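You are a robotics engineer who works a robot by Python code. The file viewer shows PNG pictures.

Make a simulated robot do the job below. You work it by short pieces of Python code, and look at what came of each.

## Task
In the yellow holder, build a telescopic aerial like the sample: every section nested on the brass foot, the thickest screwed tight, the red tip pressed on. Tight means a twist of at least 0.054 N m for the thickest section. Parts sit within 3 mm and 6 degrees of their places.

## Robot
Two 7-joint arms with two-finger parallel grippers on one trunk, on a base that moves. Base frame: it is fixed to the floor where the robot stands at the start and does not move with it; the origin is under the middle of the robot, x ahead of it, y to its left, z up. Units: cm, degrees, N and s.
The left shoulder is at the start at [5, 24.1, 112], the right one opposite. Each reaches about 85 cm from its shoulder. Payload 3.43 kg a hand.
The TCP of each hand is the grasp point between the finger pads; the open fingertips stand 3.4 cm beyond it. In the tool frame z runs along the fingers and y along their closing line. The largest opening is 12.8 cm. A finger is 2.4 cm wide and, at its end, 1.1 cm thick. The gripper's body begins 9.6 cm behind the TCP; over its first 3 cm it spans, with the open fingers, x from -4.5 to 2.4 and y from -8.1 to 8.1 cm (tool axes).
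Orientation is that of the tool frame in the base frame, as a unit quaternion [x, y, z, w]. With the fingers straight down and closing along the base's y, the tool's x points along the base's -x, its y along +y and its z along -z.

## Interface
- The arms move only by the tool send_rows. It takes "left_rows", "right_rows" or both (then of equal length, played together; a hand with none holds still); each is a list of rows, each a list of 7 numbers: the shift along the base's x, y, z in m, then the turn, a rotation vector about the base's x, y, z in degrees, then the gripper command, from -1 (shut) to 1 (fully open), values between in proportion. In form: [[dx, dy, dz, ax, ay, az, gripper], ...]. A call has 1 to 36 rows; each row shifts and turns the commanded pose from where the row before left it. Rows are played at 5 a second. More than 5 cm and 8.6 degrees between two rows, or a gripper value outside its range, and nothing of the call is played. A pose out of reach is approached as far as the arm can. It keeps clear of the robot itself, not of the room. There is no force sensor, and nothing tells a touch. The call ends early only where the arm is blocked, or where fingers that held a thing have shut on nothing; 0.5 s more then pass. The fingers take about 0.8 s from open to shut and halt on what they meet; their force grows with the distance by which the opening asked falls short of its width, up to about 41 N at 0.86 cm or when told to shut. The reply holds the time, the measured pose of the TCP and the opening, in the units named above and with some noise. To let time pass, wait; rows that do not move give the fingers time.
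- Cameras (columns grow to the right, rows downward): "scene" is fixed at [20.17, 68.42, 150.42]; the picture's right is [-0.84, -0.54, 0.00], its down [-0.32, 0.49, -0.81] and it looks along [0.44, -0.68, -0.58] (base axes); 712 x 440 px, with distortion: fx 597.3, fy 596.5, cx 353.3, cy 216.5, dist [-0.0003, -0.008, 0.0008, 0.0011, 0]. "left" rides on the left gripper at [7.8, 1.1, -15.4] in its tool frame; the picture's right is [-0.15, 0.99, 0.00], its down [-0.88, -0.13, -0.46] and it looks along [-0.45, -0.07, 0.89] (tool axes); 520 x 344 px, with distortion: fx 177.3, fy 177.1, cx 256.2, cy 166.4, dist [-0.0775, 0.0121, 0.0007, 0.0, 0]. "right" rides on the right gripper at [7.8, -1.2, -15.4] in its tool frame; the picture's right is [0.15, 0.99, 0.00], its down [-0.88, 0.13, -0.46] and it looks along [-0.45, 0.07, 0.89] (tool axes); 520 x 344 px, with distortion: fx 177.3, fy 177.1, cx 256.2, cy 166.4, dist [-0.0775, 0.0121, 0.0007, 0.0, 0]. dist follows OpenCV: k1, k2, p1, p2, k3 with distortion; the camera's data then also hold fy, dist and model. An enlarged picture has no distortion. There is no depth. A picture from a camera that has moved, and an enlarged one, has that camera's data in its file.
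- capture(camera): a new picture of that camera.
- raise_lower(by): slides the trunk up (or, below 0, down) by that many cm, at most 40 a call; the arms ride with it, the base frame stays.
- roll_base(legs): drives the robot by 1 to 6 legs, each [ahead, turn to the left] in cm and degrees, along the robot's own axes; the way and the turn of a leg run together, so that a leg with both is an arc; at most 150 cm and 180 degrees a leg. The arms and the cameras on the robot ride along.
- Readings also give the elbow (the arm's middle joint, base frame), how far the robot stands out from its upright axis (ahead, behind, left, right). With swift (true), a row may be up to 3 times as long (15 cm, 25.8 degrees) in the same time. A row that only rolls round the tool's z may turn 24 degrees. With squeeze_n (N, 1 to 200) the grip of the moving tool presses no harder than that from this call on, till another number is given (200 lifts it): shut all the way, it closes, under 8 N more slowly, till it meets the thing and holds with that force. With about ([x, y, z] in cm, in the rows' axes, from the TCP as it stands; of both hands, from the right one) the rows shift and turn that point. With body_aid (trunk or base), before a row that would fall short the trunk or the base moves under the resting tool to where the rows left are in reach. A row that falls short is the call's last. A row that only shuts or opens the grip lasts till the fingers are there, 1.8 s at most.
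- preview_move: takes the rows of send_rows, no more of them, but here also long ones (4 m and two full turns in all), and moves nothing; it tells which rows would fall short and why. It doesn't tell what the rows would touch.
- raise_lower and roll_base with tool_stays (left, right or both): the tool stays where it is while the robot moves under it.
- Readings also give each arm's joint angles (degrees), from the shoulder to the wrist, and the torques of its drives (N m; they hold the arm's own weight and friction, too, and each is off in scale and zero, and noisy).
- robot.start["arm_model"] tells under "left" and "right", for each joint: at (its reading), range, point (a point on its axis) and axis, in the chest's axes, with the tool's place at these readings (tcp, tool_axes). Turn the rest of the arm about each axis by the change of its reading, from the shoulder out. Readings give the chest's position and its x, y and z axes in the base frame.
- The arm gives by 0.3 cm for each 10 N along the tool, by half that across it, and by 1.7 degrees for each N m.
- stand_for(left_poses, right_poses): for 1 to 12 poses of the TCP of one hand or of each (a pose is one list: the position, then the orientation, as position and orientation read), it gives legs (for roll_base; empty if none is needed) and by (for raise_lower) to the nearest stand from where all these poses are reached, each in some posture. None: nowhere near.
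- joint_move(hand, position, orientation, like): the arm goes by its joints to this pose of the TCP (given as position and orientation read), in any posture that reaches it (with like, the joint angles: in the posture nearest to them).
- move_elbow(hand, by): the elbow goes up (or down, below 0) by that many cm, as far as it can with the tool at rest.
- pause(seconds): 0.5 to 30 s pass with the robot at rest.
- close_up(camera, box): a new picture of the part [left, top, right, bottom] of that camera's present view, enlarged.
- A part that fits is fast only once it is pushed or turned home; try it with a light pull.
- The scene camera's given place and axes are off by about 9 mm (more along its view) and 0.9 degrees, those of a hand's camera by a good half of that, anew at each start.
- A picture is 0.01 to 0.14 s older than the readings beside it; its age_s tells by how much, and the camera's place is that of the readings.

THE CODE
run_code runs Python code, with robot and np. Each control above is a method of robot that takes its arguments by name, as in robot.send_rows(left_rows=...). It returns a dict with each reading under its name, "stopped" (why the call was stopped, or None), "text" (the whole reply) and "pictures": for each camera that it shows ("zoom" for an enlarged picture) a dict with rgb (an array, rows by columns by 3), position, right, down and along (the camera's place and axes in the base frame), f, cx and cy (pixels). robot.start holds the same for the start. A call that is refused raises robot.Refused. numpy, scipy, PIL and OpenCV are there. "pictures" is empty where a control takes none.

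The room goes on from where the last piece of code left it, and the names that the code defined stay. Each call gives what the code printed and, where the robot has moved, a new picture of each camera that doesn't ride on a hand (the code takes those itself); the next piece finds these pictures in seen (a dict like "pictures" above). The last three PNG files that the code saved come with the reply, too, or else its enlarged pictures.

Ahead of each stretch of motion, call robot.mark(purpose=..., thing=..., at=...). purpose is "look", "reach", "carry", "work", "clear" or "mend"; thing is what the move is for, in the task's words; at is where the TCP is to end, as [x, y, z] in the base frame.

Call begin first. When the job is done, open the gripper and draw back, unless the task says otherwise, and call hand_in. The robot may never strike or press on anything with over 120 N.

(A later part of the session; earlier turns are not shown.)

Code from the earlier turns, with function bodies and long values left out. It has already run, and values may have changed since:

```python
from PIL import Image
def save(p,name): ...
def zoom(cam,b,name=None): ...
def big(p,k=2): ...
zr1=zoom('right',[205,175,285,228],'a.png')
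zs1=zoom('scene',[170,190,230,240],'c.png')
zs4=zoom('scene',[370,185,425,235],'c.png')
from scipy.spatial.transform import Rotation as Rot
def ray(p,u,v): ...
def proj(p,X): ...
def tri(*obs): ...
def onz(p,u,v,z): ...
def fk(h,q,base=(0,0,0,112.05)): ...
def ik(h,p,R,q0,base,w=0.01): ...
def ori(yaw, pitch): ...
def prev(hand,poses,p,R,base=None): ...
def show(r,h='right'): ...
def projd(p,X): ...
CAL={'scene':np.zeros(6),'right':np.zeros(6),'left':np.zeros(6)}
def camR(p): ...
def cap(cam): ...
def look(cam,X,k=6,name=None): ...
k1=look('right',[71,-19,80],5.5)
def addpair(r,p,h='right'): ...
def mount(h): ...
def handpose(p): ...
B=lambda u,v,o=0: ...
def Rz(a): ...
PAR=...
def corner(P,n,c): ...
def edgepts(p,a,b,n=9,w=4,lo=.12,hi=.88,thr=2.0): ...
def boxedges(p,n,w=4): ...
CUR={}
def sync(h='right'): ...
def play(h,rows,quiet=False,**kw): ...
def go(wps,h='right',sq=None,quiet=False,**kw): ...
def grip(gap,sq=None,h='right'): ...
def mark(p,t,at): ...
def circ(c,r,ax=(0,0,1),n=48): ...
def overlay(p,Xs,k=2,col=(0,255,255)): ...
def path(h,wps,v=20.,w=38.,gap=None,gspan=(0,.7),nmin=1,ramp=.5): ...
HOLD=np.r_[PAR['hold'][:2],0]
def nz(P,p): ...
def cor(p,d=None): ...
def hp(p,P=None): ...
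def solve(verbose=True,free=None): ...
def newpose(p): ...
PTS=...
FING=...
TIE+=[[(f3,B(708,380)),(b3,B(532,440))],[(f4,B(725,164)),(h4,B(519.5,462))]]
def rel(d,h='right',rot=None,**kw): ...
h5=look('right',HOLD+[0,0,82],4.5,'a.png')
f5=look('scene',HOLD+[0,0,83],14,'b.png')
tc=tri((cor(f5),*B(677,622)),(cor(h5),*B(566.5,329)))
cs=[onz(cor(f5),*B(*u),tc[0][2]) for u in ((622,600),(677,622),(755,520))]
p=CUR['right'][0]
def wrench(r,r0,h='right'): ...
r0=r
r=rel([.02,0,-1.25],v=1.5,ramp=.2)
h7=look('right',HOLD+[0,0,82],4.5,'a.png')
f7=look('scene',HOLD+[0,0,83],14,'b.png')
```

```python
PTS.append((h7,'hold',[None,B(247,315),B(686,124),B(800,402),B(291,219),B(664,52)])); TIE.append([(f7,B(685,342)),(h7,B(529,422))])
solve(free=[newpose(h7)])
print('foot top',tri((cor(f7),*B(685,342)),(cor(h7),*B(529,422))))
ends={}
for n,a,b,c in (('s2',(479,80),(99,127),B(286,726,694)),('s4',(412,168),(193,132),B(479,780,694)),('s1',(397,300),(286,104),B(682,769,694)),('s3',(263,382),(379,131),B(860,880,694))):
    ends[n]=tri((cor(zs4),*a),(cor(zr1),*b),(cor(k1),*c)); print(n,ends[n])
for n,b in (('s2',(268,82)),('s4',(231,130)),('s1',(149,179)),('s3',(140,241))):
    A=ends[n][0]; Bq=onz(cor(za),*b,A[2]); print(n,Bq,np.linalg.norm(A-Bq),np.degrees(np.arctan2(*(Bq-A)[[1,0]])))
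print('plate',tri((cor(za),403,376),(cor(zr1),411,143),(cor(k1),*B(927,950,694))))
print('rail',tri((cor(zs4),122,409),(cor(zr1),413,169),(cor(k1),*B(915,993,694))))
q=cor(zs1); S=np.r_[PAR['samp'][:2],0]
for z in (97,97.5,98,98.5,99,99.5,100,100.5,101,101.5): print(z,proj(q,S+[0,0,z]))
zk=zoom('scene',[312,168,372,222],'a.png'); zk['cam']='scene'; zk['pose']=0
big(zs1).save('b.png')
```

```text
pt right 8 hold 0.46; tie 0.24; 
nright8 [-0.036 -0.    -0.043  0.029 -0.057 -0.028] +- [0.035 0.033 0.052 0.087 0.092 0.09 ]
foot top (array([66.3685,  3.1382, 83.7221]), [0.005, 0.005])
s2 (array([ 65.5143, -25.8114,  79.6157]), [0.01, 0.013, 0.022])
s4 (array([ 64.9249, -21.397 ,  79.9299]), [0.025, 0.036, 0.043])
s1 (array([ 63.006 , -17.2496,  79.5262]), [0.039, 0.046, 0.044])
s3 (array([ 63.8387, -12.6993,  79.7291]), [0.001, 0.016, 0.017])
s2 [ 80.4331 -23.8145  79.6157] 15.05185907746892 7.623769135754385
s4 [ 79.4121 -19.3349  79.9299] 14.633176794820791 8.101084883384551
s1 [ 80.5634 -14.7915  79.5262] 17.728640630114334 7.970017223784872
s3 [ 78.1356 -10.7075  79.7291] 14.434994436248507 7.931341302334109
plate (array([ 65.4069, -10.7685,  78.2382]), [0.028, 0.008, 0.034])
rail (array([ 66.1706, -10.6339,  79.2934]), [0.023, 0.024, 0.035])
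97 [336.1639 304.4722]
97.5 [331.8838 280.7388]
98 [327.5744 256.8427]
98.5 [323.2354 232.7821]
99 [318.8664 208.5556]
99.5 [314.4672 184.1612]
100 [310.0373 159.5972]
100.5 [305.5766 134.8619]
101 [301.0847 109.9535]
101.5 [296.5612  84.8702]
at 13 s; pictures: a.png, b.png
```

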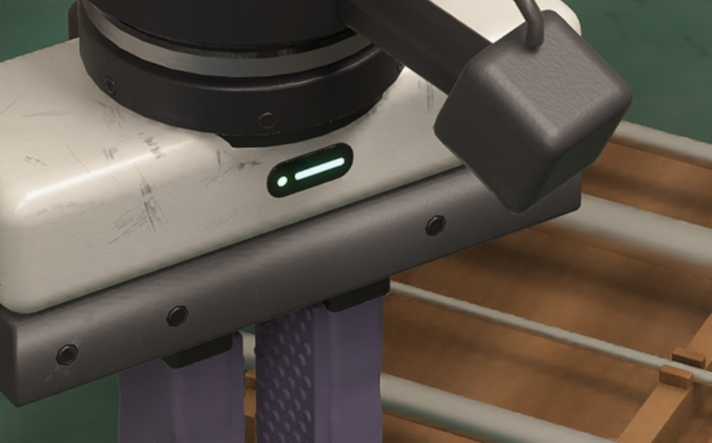

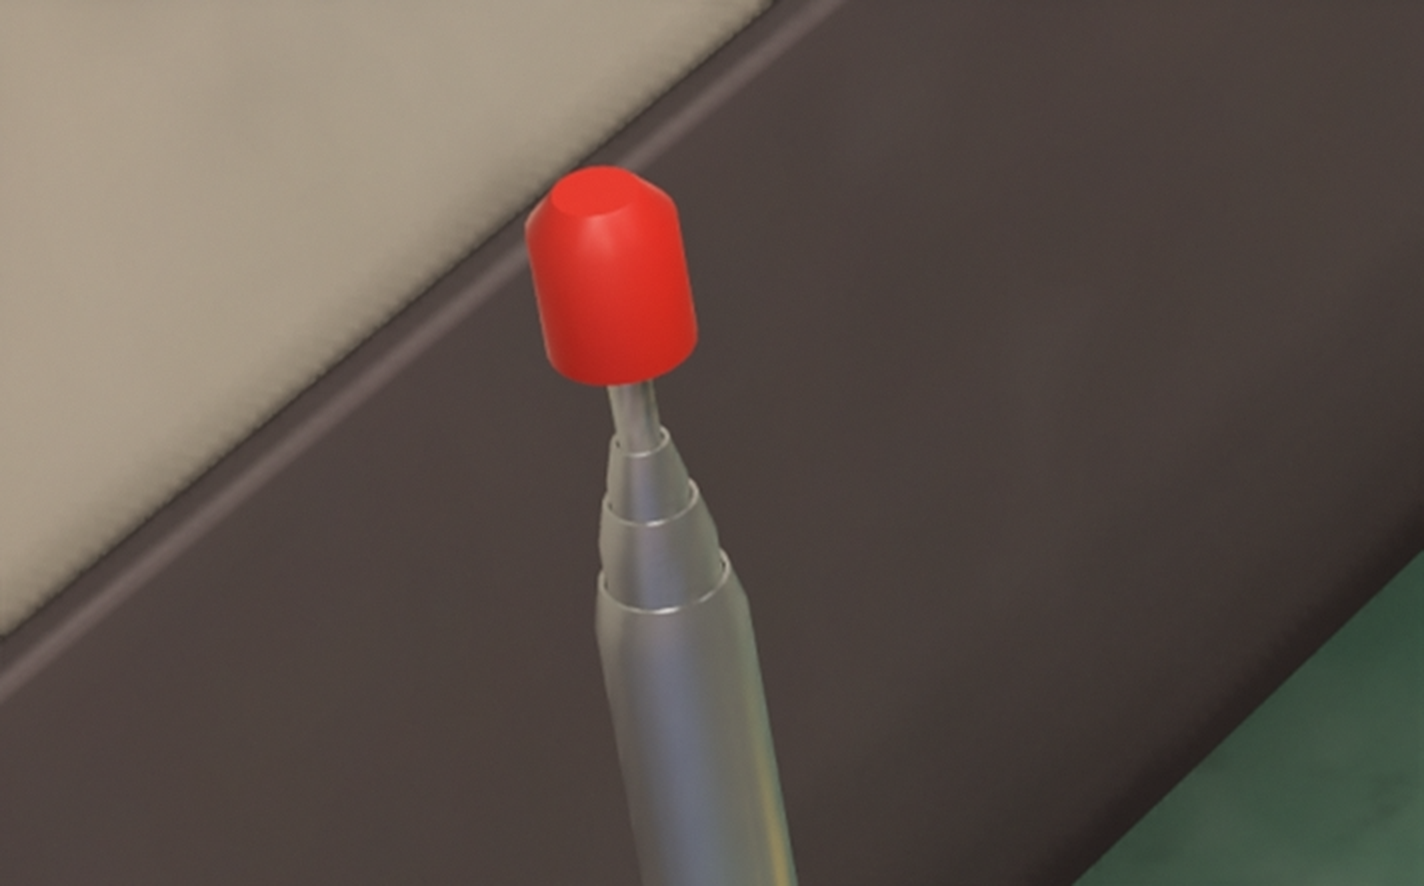

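```python
YAW=7.6; U=Rz(YAW)@[1,0,0]; LEAN=15; RP=ori(YAW,-LEAN)
AX=np.array([66.345,3.125,0])
mark('clear','brass foot',[66.4,3.1,85.5])
r=play('right',[[0,0,.0026,0,0,0,-1],[0,0,0,0,0,0,2.6/6.4-1]],quiet=True)
G1=ends['s1'][0]+U*7.7; G1[2]=79.48; g1=2.65; TG=G1-RP.apply([0,0,g1]); print(TG)
p=CUR['right'][0]
mark('reach','thinnest section',TG)
r=go([(p+[0,0,4],None,10),(TG+[0,0,7],RP),(TG+[0,0,3],RP,10)])
k2=look('right',G1+[-1,0,0],2,'a.png'); k2b=look('right',G1+[-1,0,0],5,'b.png'); f8=look('scene',G1+[0,0,1],5,'c.png')
```

```text
[ 71.3182 -16.1405  82.0397]
t 17.1 stopped None pos [71.27, -16.09, 84.98] q [-0.06, 0.99, -0.008, -0.13] gap 2.58 
 joints [91.9, 41.8, -101.8, 67.2, -76.6, 93.7, -147.9] tq [14.94, -0.78, 5.47, -0.46, -0.08, 0.19, 0.08] chest [13.82, 1.7, 111.94] base [14.1, 1.9, 14.8]
 tcp by camera [ 71.3129 -16.0315  85.035 ] [ 0.0606 -0.9897  0.0074  0.1297]
at 17 s; pictures: scene, a.png, b.png, c.png
```

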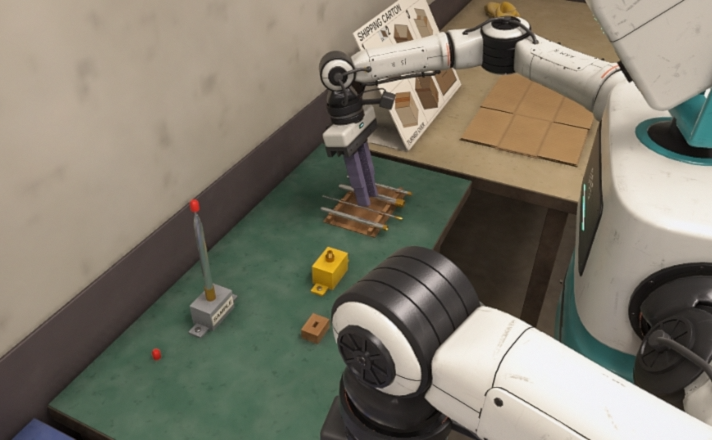

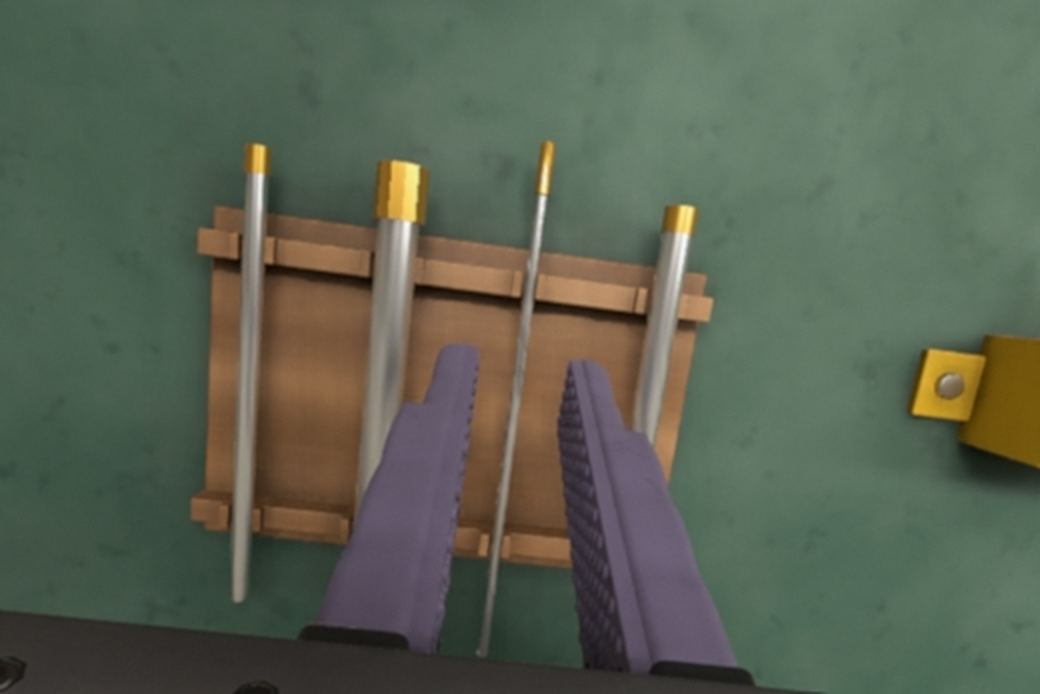

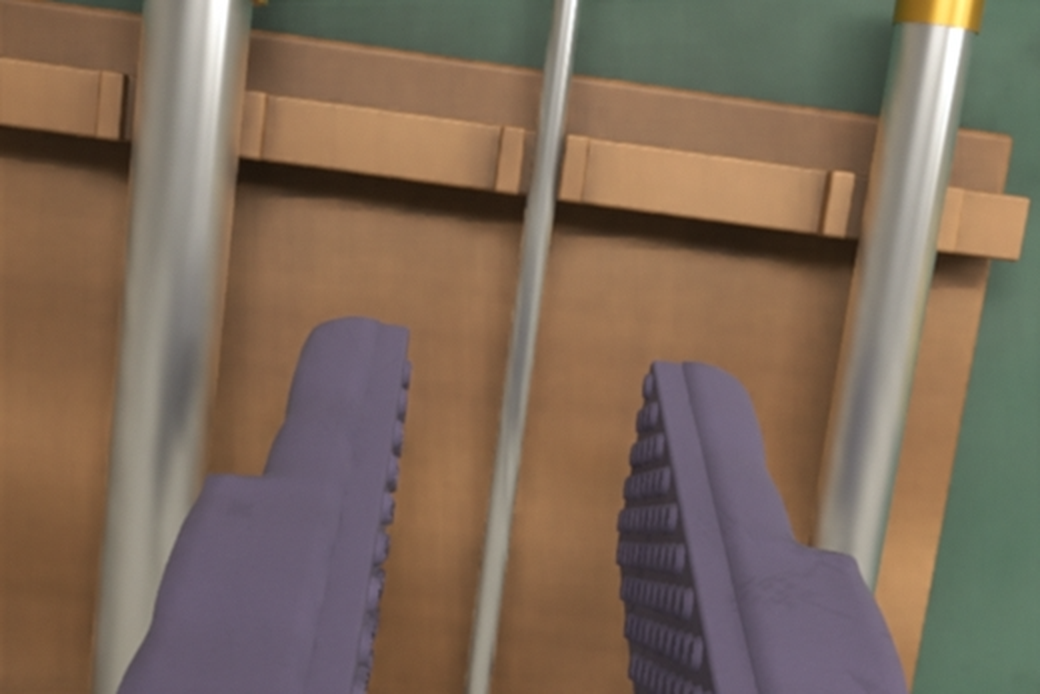

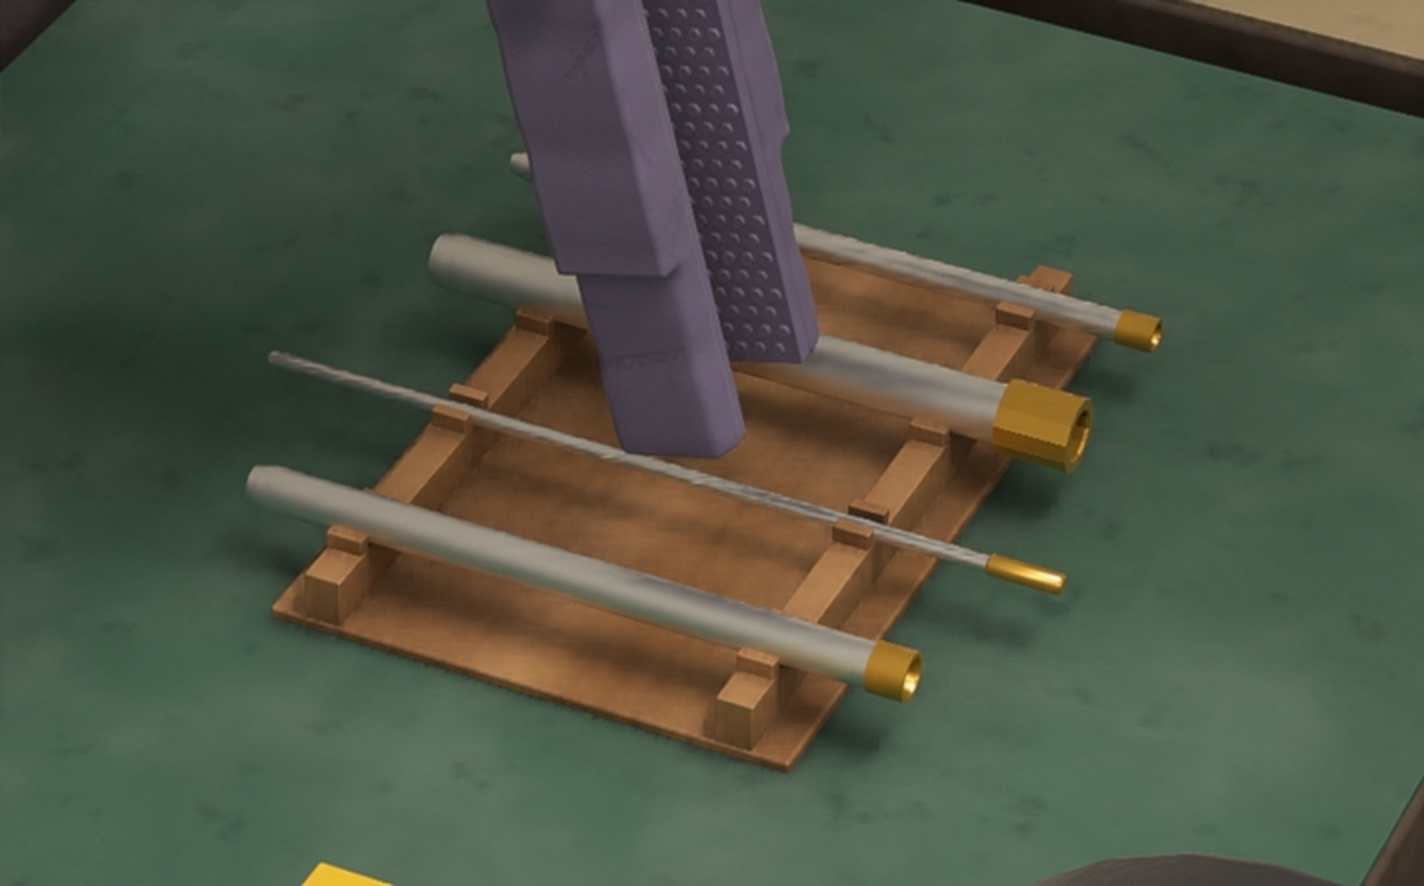

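```python
newpose(k2)
tt={'plate':[(k2,B(707,275)),(f8,B(788,765)),(zr1,(411,143)),(k1,B(927,950,694))],'rail':[(k2,B(714,297)),(f8,B(750,708)),(zr1,(413,169)),(k1,B(915,993,694))],'rail2':[(k2,B(199,228)),(f8,B(1072,273))],
's1a':[(k2,B(548.5,141)),(f8,B(1063,585))],'s1b':[(k2,B(482,656)),(f8,B(270,357))],'s2a':[(k2,B(257,144)),(f8,B(1157,335)),(zr1,(99,127)),(k1,B(286,726,694))],'s2b':[(k2,B(238.5,602)),(f8,B(512,162))],
's3a':[(k2,B(682,206)),(f8,B(912,677)),(zr1,(379,131)),(k1,B(860,880,694))],'s4a':[(k2,B(404,163)),(f8,B(1078,434)),(zr1,(193,132)),(k1,B(479,780,694))]}
TIE+=list(tt.values()); FING+=[(k2b,k2,2.6,[(1,-1,B(409,328)),(1,1,B(653,362))]),(f8,k2,2.6,[(1,-1,B(801,362))])]
solve()
E={k:tri(*[(cor(p),*uv) for p,uv in v]) for k,v in tt.items()}
t,R=hp(k2); print(t)
for k,v in E.items(): print(k,v,R.T@(v[0]-t))
print('foot top',tri((cor(f7),*B(685,342)),(cor(h7),*B(529,422))))
```

```text
pt scene 0 hold 1.18; pt right 0 hold 1.37; pt right 1 hold 0.62; pt scene 0 samp 1.09; pt right 1 samp 0.66; pt scene 0 block 0.86; pt right 2 block 0.63; pt right 2 hold 0.42; pt scene 2 block 0.59; pt right 4 block 0.55; pt right 5 hold 0.51; pt scene 5 hold 0.39; pt scene 5 block 0.39; pt right 6 hold 0.38; pt right 8 hold 0.47; fing right 0 1.22; fing right 0 1.0; fing scene 0 0.83; fing scene 1 0.56; fing right 2 0.54; fing scene 2 0.31; fing right 4 0.38; fing scene 4 0.88; fing right 5 0.53; fing scene 5 0.62; fing right 10 0.61; fing scene 10 0.19; edge scene 0 hold 6 0.5; edge right 0 hold 6 0.63; edge right 1 hold 6 0.55; edge right 1 samp 5 0.53; edge scene 0 block 6 0.75; edge right 2 block 6 0.38; tie 0.02; tie 0.04; tie 0.28; tie 0.11; tie 0.28; tie 0.24; tie 0.42; tie 0.59; tie 0.12; tie 0.01; tie 0.35; tie 0.27; tie 0.74; tie 0.32; tie 0.67; 
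scene [-0.304 -0.78  -0.22  -1.175  0.394 -0.71 ] +- [0.152 0.141 0.112 0.074 0.084 0.055]
right [ 0.098 -0.204  0.275 -0.24   0.2    0.329] +- [0.03  0.044 0.047 0.083 0.082 0.068]
T [77.904] +- [0.055]
hold [66.336  3.159  7.402  3.996  5.996  3.991] +- [0.043 0.035 0.09  0.006 0.007 0.009]
samp [77.097 21.712  7.389  3.988  5.995  3.969] +- [0.057 0.047 0.1   0.016 0.015 0.019]
block [60.695 15.552  7.395  2.986  3.987  1.977] +- [0.048 0.037 0.091 0.005 0.006 0.01 ]
fw [1.191 3.394 0.008 0.087] +- [0.009 0.04  0.029 0.006]
nright0 [ 0.018  0.049 -0.033  0.008  0.004 -0.008] +- [0.059 0.051 0.046 0.066 0.07  0.066]
nright1 [-0.027 -0.06  -0.051 -0.101 -0.038  0.03 ] +- [0.053 0.043 0.038 0.068 0.07  0.062]
nright2 [ 0.075  0.013 -0.032  0.028  0.057  0.018] +- [0.046 0.043 0.037 0.075 0.078 0.061]
nright4 [ 0.015 -0.109  0.028  0.072  0.008 -0.016] +- [0.043 0.048 0.041 0.101 0.09  0.092]
nright5 [ 0.065  0.032  0.071 -0.032  0.048 -0.015] +- [0.044 0.041 0.041 0.087 0.091 0.092]
nright6 [-0.041  0.004 -0.037  0.011 -0.033 -0.008] +- [0.044 0.041 0.057 0.087 0.09  0.091]
nright8 [-0.009 -0.005 -0.053  0.033 -0.039 -0.024] +- [0.042 0.041 0.056 0.09  0.091 0.091]
nright10 [-0.103  0.011  0.097 -0.001 -0.054  0.006] +- [0.056 0.048 0.052 0.09  0.097 0.092]
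[ 71.3946 -16.1516  84.9747]
plate (array([ 65.4385, -10.7153,  78.1603]), [0.019, 0.023, 0.036, 0.031]) [3.315  6.1182 7.94  ]
rail (array([ 66.1969, -10.584 ,  79.2817]), [0.011, 0.051, 0.022, 0.043]) [2.8611 6.1567 6.6584]
rail2 (array([ 68.3572, -27.2339,  79.317 ]), [0.008, 0.008]) [  2.7628 -10.6324   6.5857]
s1a (array([ 63.0059, -17.2139,  79.4794]), [0.001, 0.001]) [ 6.7544 -0.0345  7.4882]
s1b (array([ 80.7295, -14.9313,  79.4383]), [0.025, 0.025]) [-10.5226   0.0696   2.9241]
s2a (array([ 65.4917, -25.7552,  79.6719]), [0.028, 0.018, 0.009, 0.01]) [ 5.4278 -8.815   6.9301]
s2b (array([ 80.5582, -23.8472,  79.5666]), [0.055, 0.055]) [-9.2734 -8.7587  3.1191]
s3a (array([ 63.8228, -12.6436,  79.7732]), [0.025, 0.016, 0.015, 0.028]) [5.5075 4.4022 6.8544]
s4a (array([ 64.9171, -21.3257,  79.9838]), [0.039, 0.056, 0.004, 0.046]) [ 5.5366 -4.3484  6.6389]
foot top (array([66.367 ,  3.1732, 83.7337]), [0.005, 0.005])
at 17 s; pictures: none, as the robot has not moved
```

```python
AX=np.r_[PAR['hold'][:2],0]
mark('reach','thinnest section',[71.4,-16.15,82.05])
r=rel([0,0,-2.92],rot=Rot.from_euler('z',.33,degrees=True),v=5,gap=1.8)
k3=look('right',G1+[-1,0,0],3,'a.png')
r=grip(0,sq=20)
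k4=look('right',G1+[-3,0,0],3,'b.png'); f9=look('scene',G1+[0,0,1],5,'c.png')
```

```text
t 18.5 stopped None pos [71.16, -16.38, 81.92] q [-0.063, 0.989, -0.008, -0.131] gap 1.96 
 joints [88.7, 41.3, -102.1, 66.2, -77.8, 90.6, -149.0] tq [15.16, -0.59, 4.97, -0.79, -0.04, 0.2, 0.01] chest [13.82, 1.7, 111.95] base [14.1, 1.9, 14.8]
 tcp by camera [ 71.1339 -16.2422  81.9218] [ 0.0637 -0.9894  0.008   0.1301]
t 19.7 stopped None pos [71.19, -16.34, 81.93] q [-0.063, 0.989, -0.009, -0.131] gap 0.21 
 joints [88.7, 41.2, -102.1, 66.1, -77.8, 90.6, -149.0] tq [15.05, -0.6, 4.82, -0.97, -0.12, 0.31, 0.03] chest [13.83, 1.7, 111.94] base [14.1, 1.9, 14.8]
 tcp by camera [ 71.1579 -16.2135  81.9218] [ 0.0638 -0.9894  0.0084  0.1301]
at 20 s; pictures: scene, a.png, b.png, c.png
```

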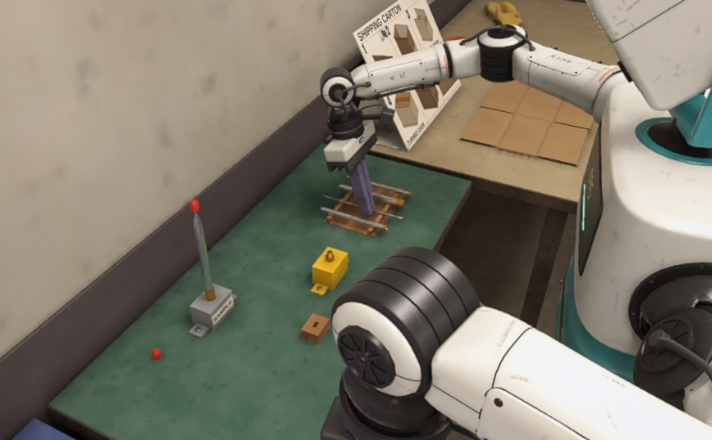

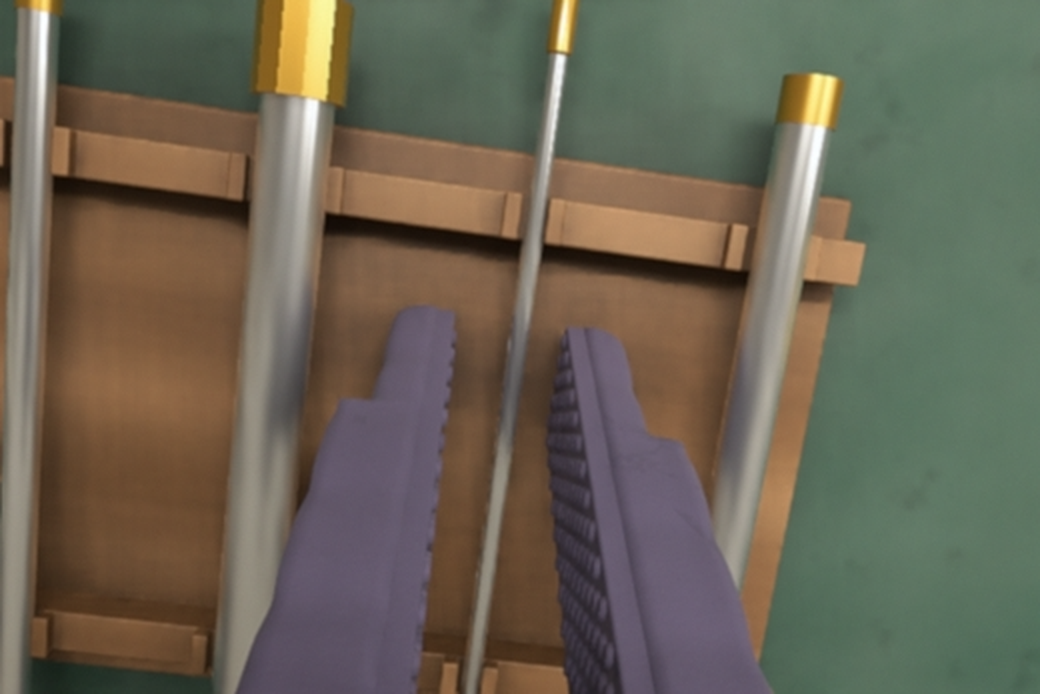

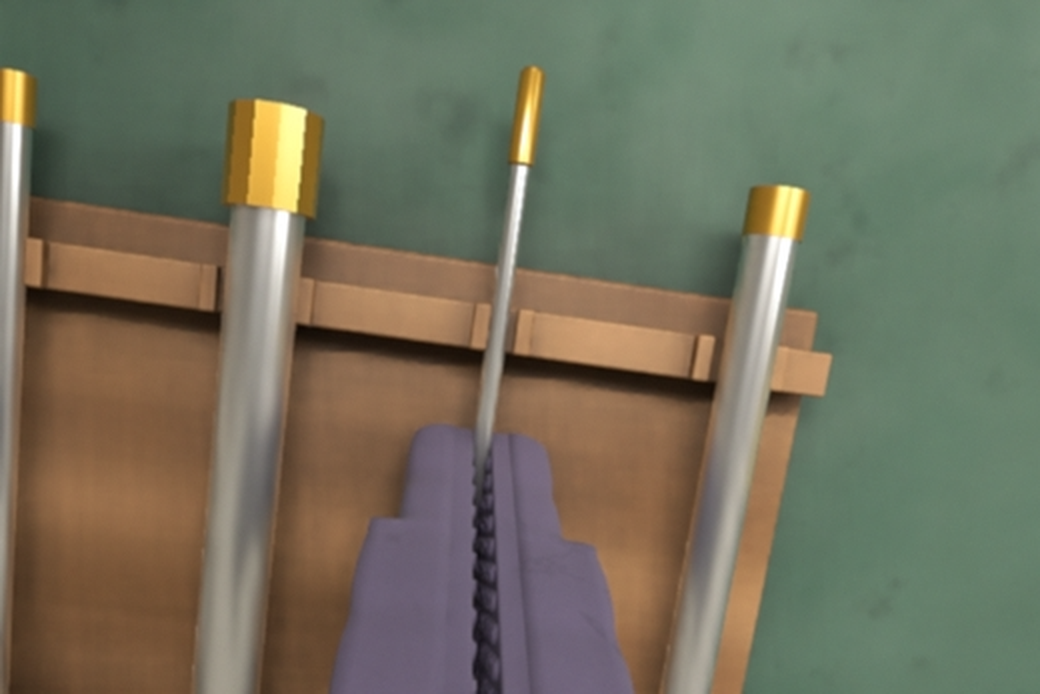

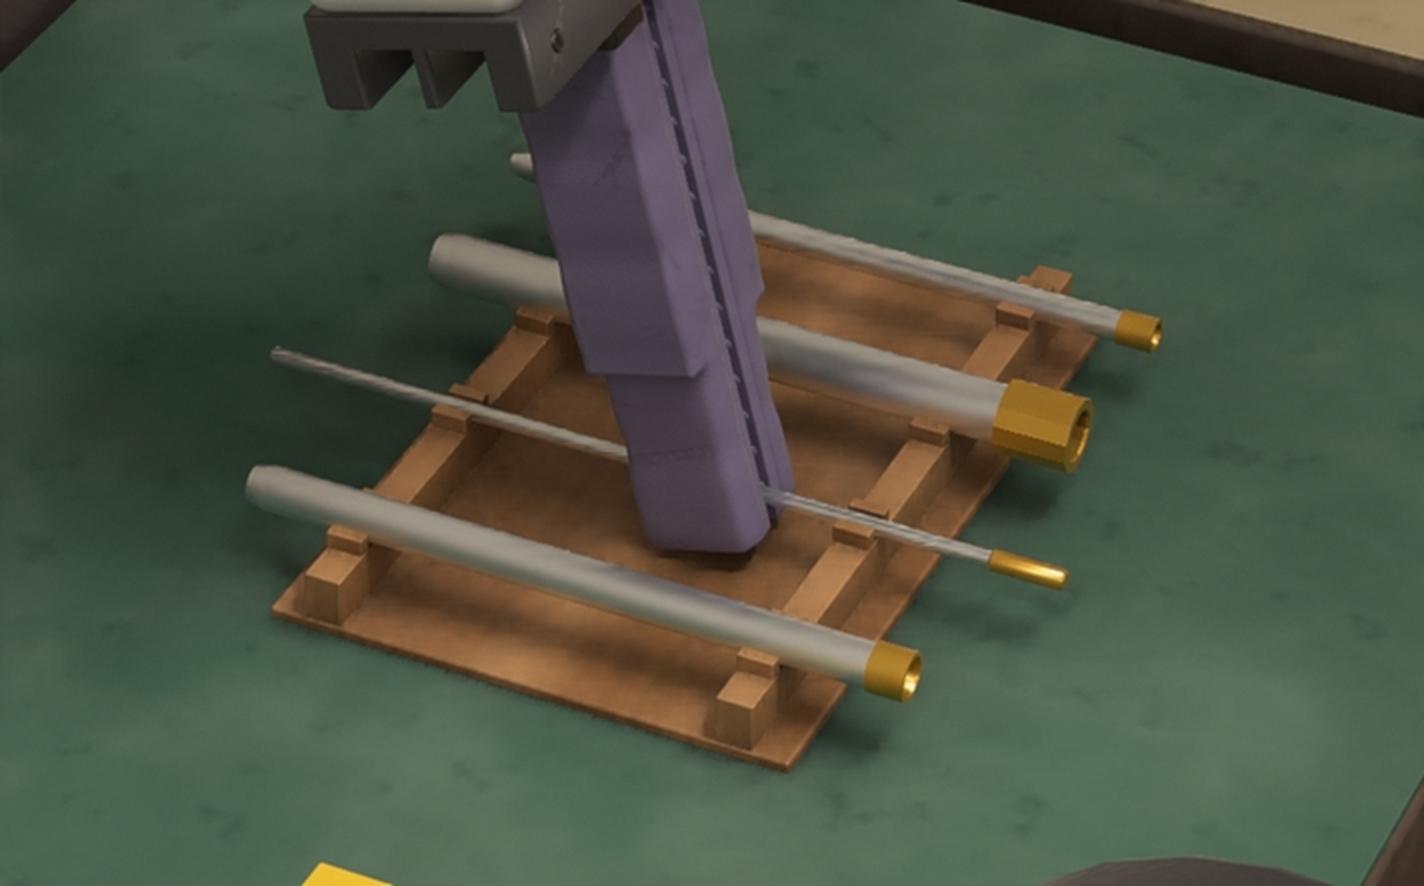

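```python
PSI=55; RI=ori(PSI,90-LEAN)
def sim(h,rows,pts):
    p,R=CUR[h]; out=[]
    for w in rows:
        p=p+np.array(w[:3])*100; R=Rot.from_rotvec(w[3:6],degrees=True)*R; out.append(np.r_[p,(p+R.apply(pts)).ravel()])
    return np.array(out)
p,R=CUR['right']
ea,eb=R.inv().apply(E['s1a'][0]-p),R.inv().apply(E['s1b'][0]-p); ea[1]=eb[1]=0; print(ea,eb,RI.apply(eb-ea))
tgt=AX+[0,0,85.0]-RI.apply(ea)
wps=[(p+[0,0,1.2],None,4),(p+[0,0,5],None,12),(tgt+[0,0,2.5],RI),(tgt,RI,6)]
rows,_=path('right',wps); print(sim('right',rows,[ea,eb,[9,-1.2,-16]]).round(1)); print(robot.preview_move(right_rows=rows)['text'])
```

```text
[7.3021 0.     4.483 ] [-9.9707  0.     -0.0979] [ 0.0262  0.0375 17.8699]
[[ 71.2 -16.2  82.1  63.  -17.3  79.7  80.7 -15.   79.6  66.8 -18.   99.9]
 [ 71.2 -16.2  82.7  63.  -17.3  80.2  80.7 -15.   80.2  66.8 -18.  100.4]
 [ 71.2 -16.2  84.   63.  -17.3  81.6  80.7 -15.   81.5  66.8 -18.  101.8]
 [ 71.1 -16.   85.7  63.  -17.1  83.1  80.7 -14.6  83.4  66.4 -18.  103.4]
 [ 70.8 -15.3  87.2  62.9 -16.5  84.1  80.5 -13.6  85.5  65.2 -18.  104.5]
 [ 70.4 -14.1  88.   62.9 -15.5  84.1  80.1 -11.9  87.3  63.4 -18.1 104.5]
 [ 69.9 -12.8  88.7  62.9 -14.2  83.9  79.5 -10.1  89.1  61.5 -18.1 104.1]
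 [ 69.5 -11.5  89.3  63.1 -12.9  83.8  78.8  -8.4  91.   59.8 -18.2 103.4]
 [ 69.  -10.2  90.   63.3 -11.5  83.8  78.   -6.8  92.8  58.3 -18.2 102.6]
 [ 68.5  -8.8  90.6  63.5 -10.1  83.8  77.   -5.3  94.6  57.  -18.2 101.5]
 [ 68.1  -7.5  91.3  63.9  -8.5  83.9  75.9  -3.8  96.3  56.  -18.1 100.3]
 [ 67.6  -6.2  92.   64.2  -6.9  84.1  74.6  -2.5  98.   55.2 -17.9  99. ]
 [ 67.1  -4.9  92.6  64.6  -5.2  84.4  73.3  -1.3  99.6  54.7 -17.6  97.6]
 [ 66.6  -3.6  93.3  65.   -3.5  84.9  71.9  -0.1 101.   54.5 -17.1  96.2]
 [ 66.2  -2.3  94.   65.4  -1.7  85.5  70.4   0.9 102.4  54.5 -16.5  94.8]
 [ 65.7  -1.   94.6  65.8   0.1  86.1  68.9   1.8 103.6  54.8 -15.7  93.3]
 [ 65.3   0.2  95.1  66.1   1.8  86.7  67.5   2.6 104.5  55.2 -14.9  92. ]
 [ 65.    0.9  94.9  66.3   2.8  86.7  66.6   3.1 104.5  55.6 -14.3  90.7]
 [ 64.9   1.2  94.2  66.3   3.2  86.   66.4   3.2 103.8  55.7 -14.1  89.6]
 [ 64.9   1.2  93.5  66.3   3.2  85.3  66.4   3.2 103.1  55.7 -14.1  88.9]
 [ 64.9   1.2  93.2  66.3   3.2  85.   66.4   3.2 102.9  55.7 -14.1  88.7]]
every row is in reach
at 20 s; pictures: scene
```

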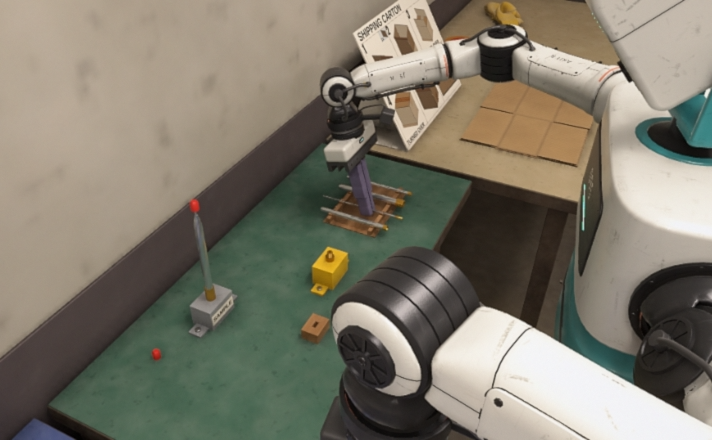

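```python
mark('carry','thinnest section',tgt)
r=play('right',rows); print(r['right_elbow'])
h8=look('right',AX+[0,0,83],3,'a.png'); f10=look('scene',AX+[0,0,93],3,'b.png'); f11=look('scene',AX+[0,0,84.5],14,'c.png')
```

```text
t 24.4 stopped None pos [65.03, 1.15, 93.2] q [-0.364, 0.707, 0.279, 0.539] gap 0.23 
 joints [33.6, 66.4, -54.1, 128.6, -163.2, 20.9, -130.8] tq [7.76, 4.29, 5.75, 2.91, -0.45, -0.71, 0.09] chest [13.83, 1.7, 111.92] base [14.1, 1.9, 14.8]
 tcp by camera [65.0546  1.2642 93.1632] [ 0.3645 -0.7067 -0.2782 -0.5388]
[40.13, -45.04, 101.17]
at 24 s; pictures: scene, a.png, b.png, c.png
```

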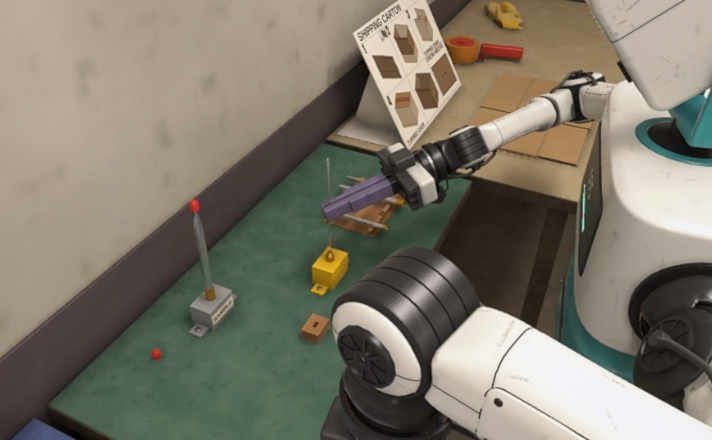

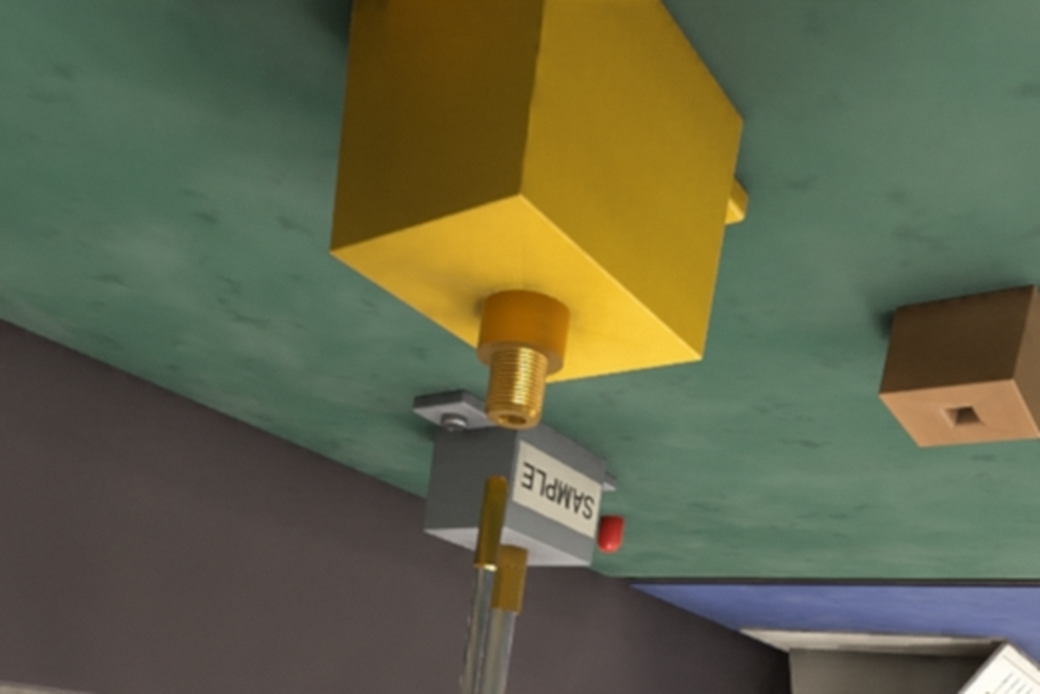

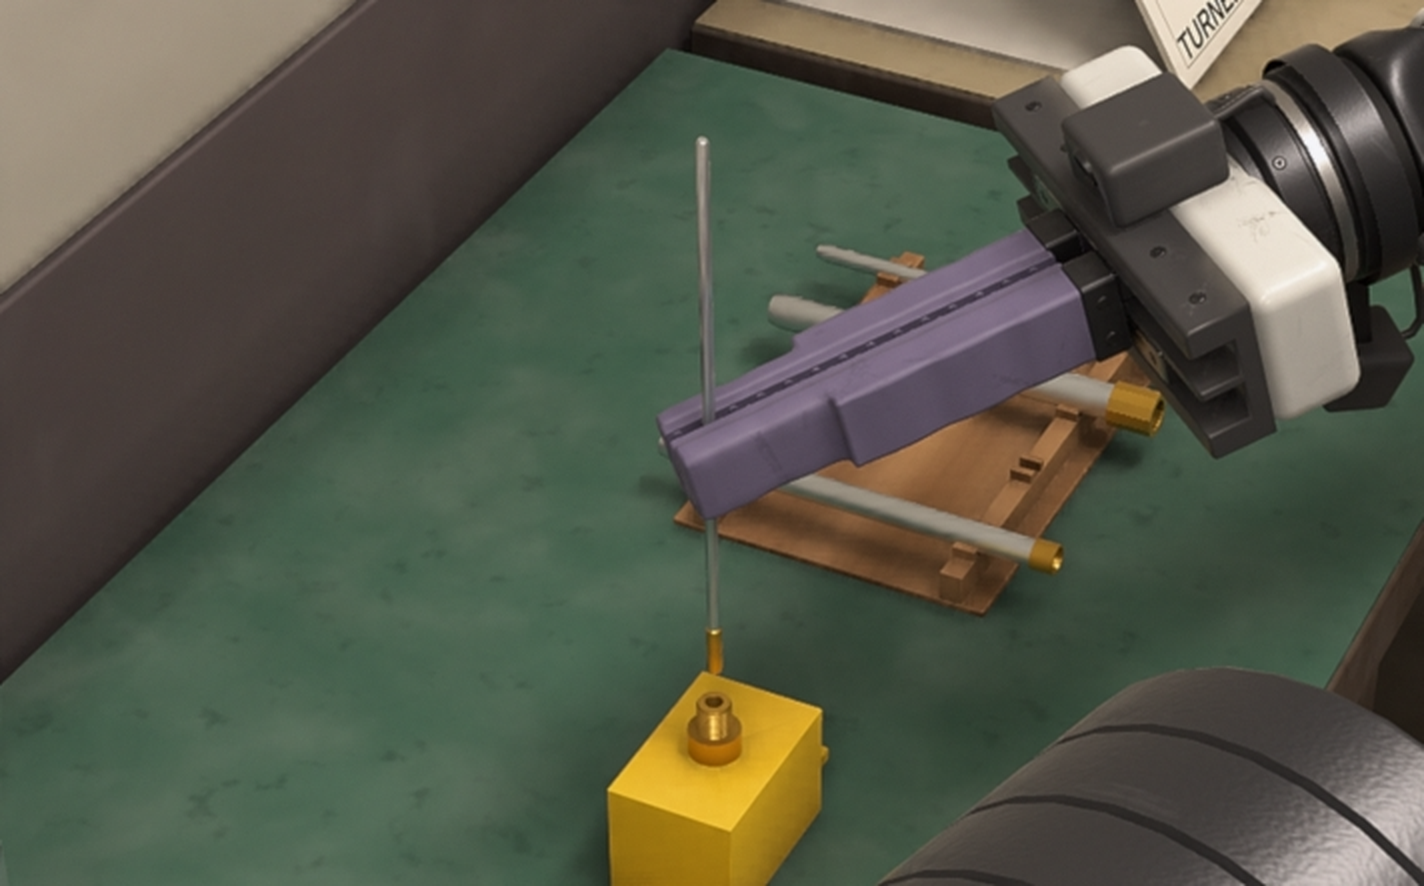

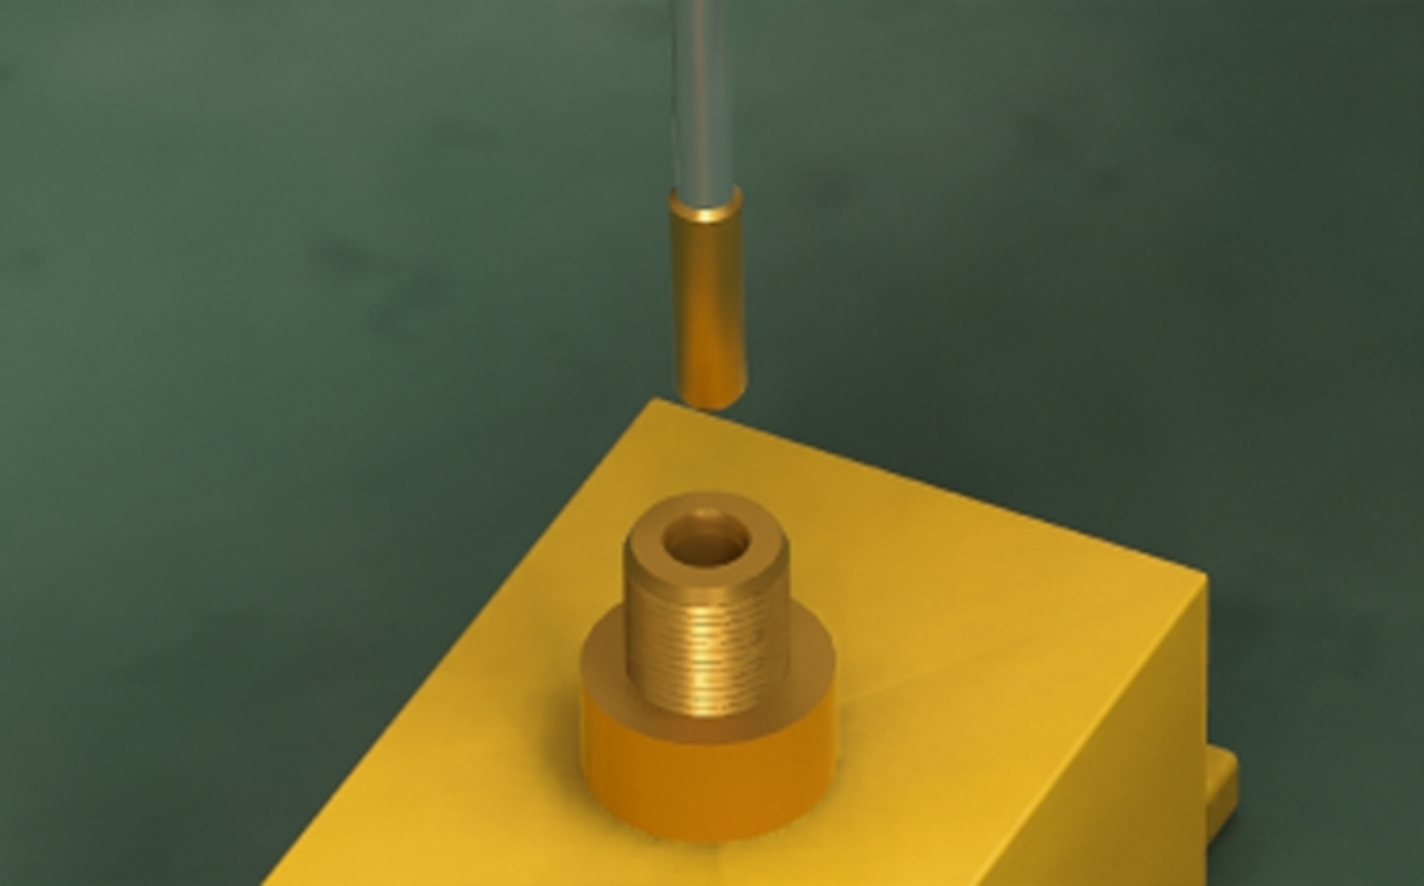

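```python
newpose(h8)
PTS+=[(h8,'hold',[B(330,252),B(520,194),B(702,359),None,None,B(743,123)]),(h8,'samp',[B(424,531),None,B(589,566)]),(h8,'block',[B(879,395),B(1012,379),None,B(920,446)])]
TIE+=[[(f11,B(706,539)),(h8,B(513,418))]]
solve(False); print(PAR['hold'],PAR['T'],CAL,nz(PAR,h8)); AX=np.r_[PAR['hold'][:2],0]
FT=tri((cor(f11),*B(706,539)),(cor(h8),*B(513,418))); print('foot',FT)
e=tri((cor(f11),*B(711,391)),(cor(h8),*B(497,480))); print('end',e,FT[0]-e[0])
print('brass top',tri((cor(f11),*B(705,190)),(cor(h8),*B(486,570))))
t,R=hp(h8)
def onplane(p,uv,o,n):
    a,d=ray(cor(p),*uv); return a+d*((o-a)@n)/(d@n)
print('top',onplane(f10,B(702,141),t,R[:,1]),'end in tool',R.T@(e[0]-t),R[:,1])
def pair(p1,p2,name):
    a=np.array(big(p1)); b=np.array(big(p2))[:,192:1232]
    Image.fromarray(np.vstack([a,b])).save(name)
h8b=look('right',AX+[0,0,84.5],8,'a.png')
```

```text
[66.3218  3.1806  7.3914  3.9953  5.9953  3.9898] [77.9232] {'scene': array([-0.3183, -0.8054, -0.24  , -1.1891,  0.4016, -0.7133]), 'right': array([ 0.0867, -0.1926,  0.2523, -0.2089,  0.2328,  0.3391]), 'left': array([0., 0., 0., 0., 0., 0.])} [-0.0689  0.0181 -0.0567  0.0313 -0.0035  0.0065]
foot (array([66.3478,  3.2104, 83.7268]), [0.012, 0.012])
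end (array([66.4058,  3.069 , 84.8235]), [0.007, 0.007]) [-0.058   0.1413 -1.0967]
brass top (array([66.407 ,  3.0929, 86.4239]), [0.011, 0.011])
top [ 66.5197   3.2228 102.6654] end in tool [7.4421 0.0065 4.4683] [-0.8152  0.5792 -0.0002]
at 24 s; pictures: a.png
```

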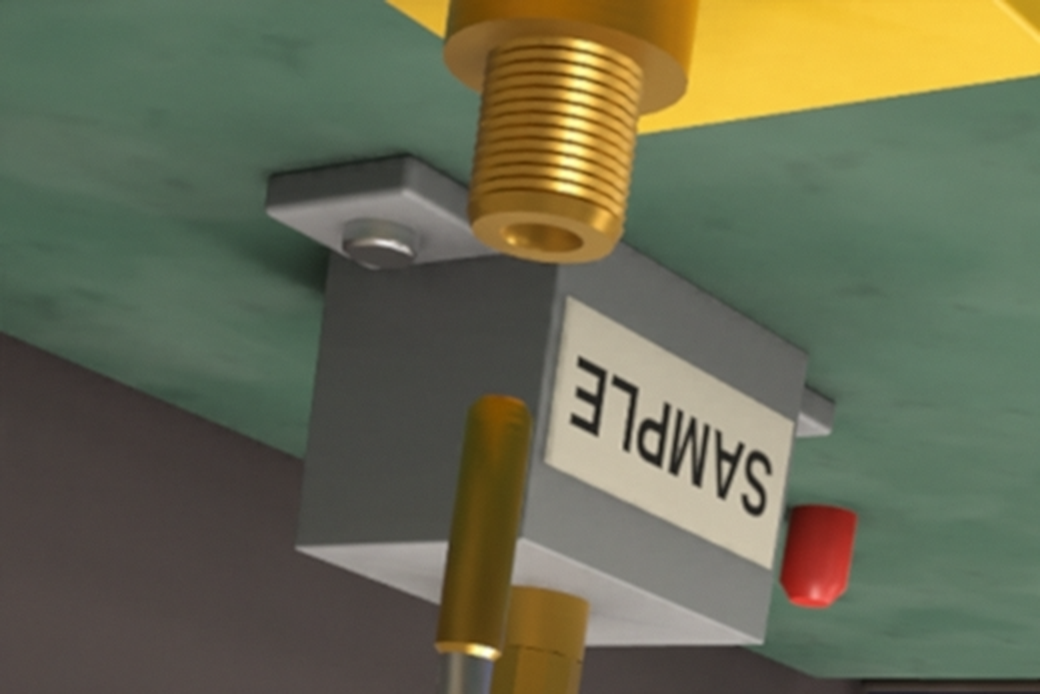

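```python
def nudge(ds,rv=(0,0,0),about=(0,0,0),h='right',**kw):
    p,R=CUR[h]; R2=Rot.from_rotvec(np.array(rv,float))*R; sh=R.apply(about)-R2.apply(about)
    return go([(p+sh+np.array(d[:3],float),R2,*d[3:]) for d in ds],h=h,**kw)
print(robot.preview_move(right_rows=[[0,0,-.01,0,0,0,-1]]*4)['text'])
mark('carry','thinnest section',[65.0,1.3,91.1])
r=nudge([[-.058,.141,-.88]],rv=[.0086,-.0064,0],about=[7.44,0,4.47],v=2,ramp=.3)
h9=look('right',AX+[0,0,84],8); f12=look('scene',AX+[0,0,84.5],14); pair(h9,f12,'a.png')
```

```text
every row is in reach
t 25.4 stopped None pos [64.96, 1.26, 92.41] q [-0.367, 0.702, 0.281, 0.541] gap 0.23 
 joints [27.8, 64.7, -49.4, 127.6, -161.4, 19.6, -135.9] tq [7.62, 4.96, 5.71, 3.31, -0.46, -0.65, 0.06] chest [13.83, 1.69, 111.99] base [14.1, 1.9, 14.8]
 tcp by camera [64.8813  1.1894 92.314 ] [ 0.3679 -0.702  -0.2818 -0.5408]
at 25 s; pictures: scene, a.png
```

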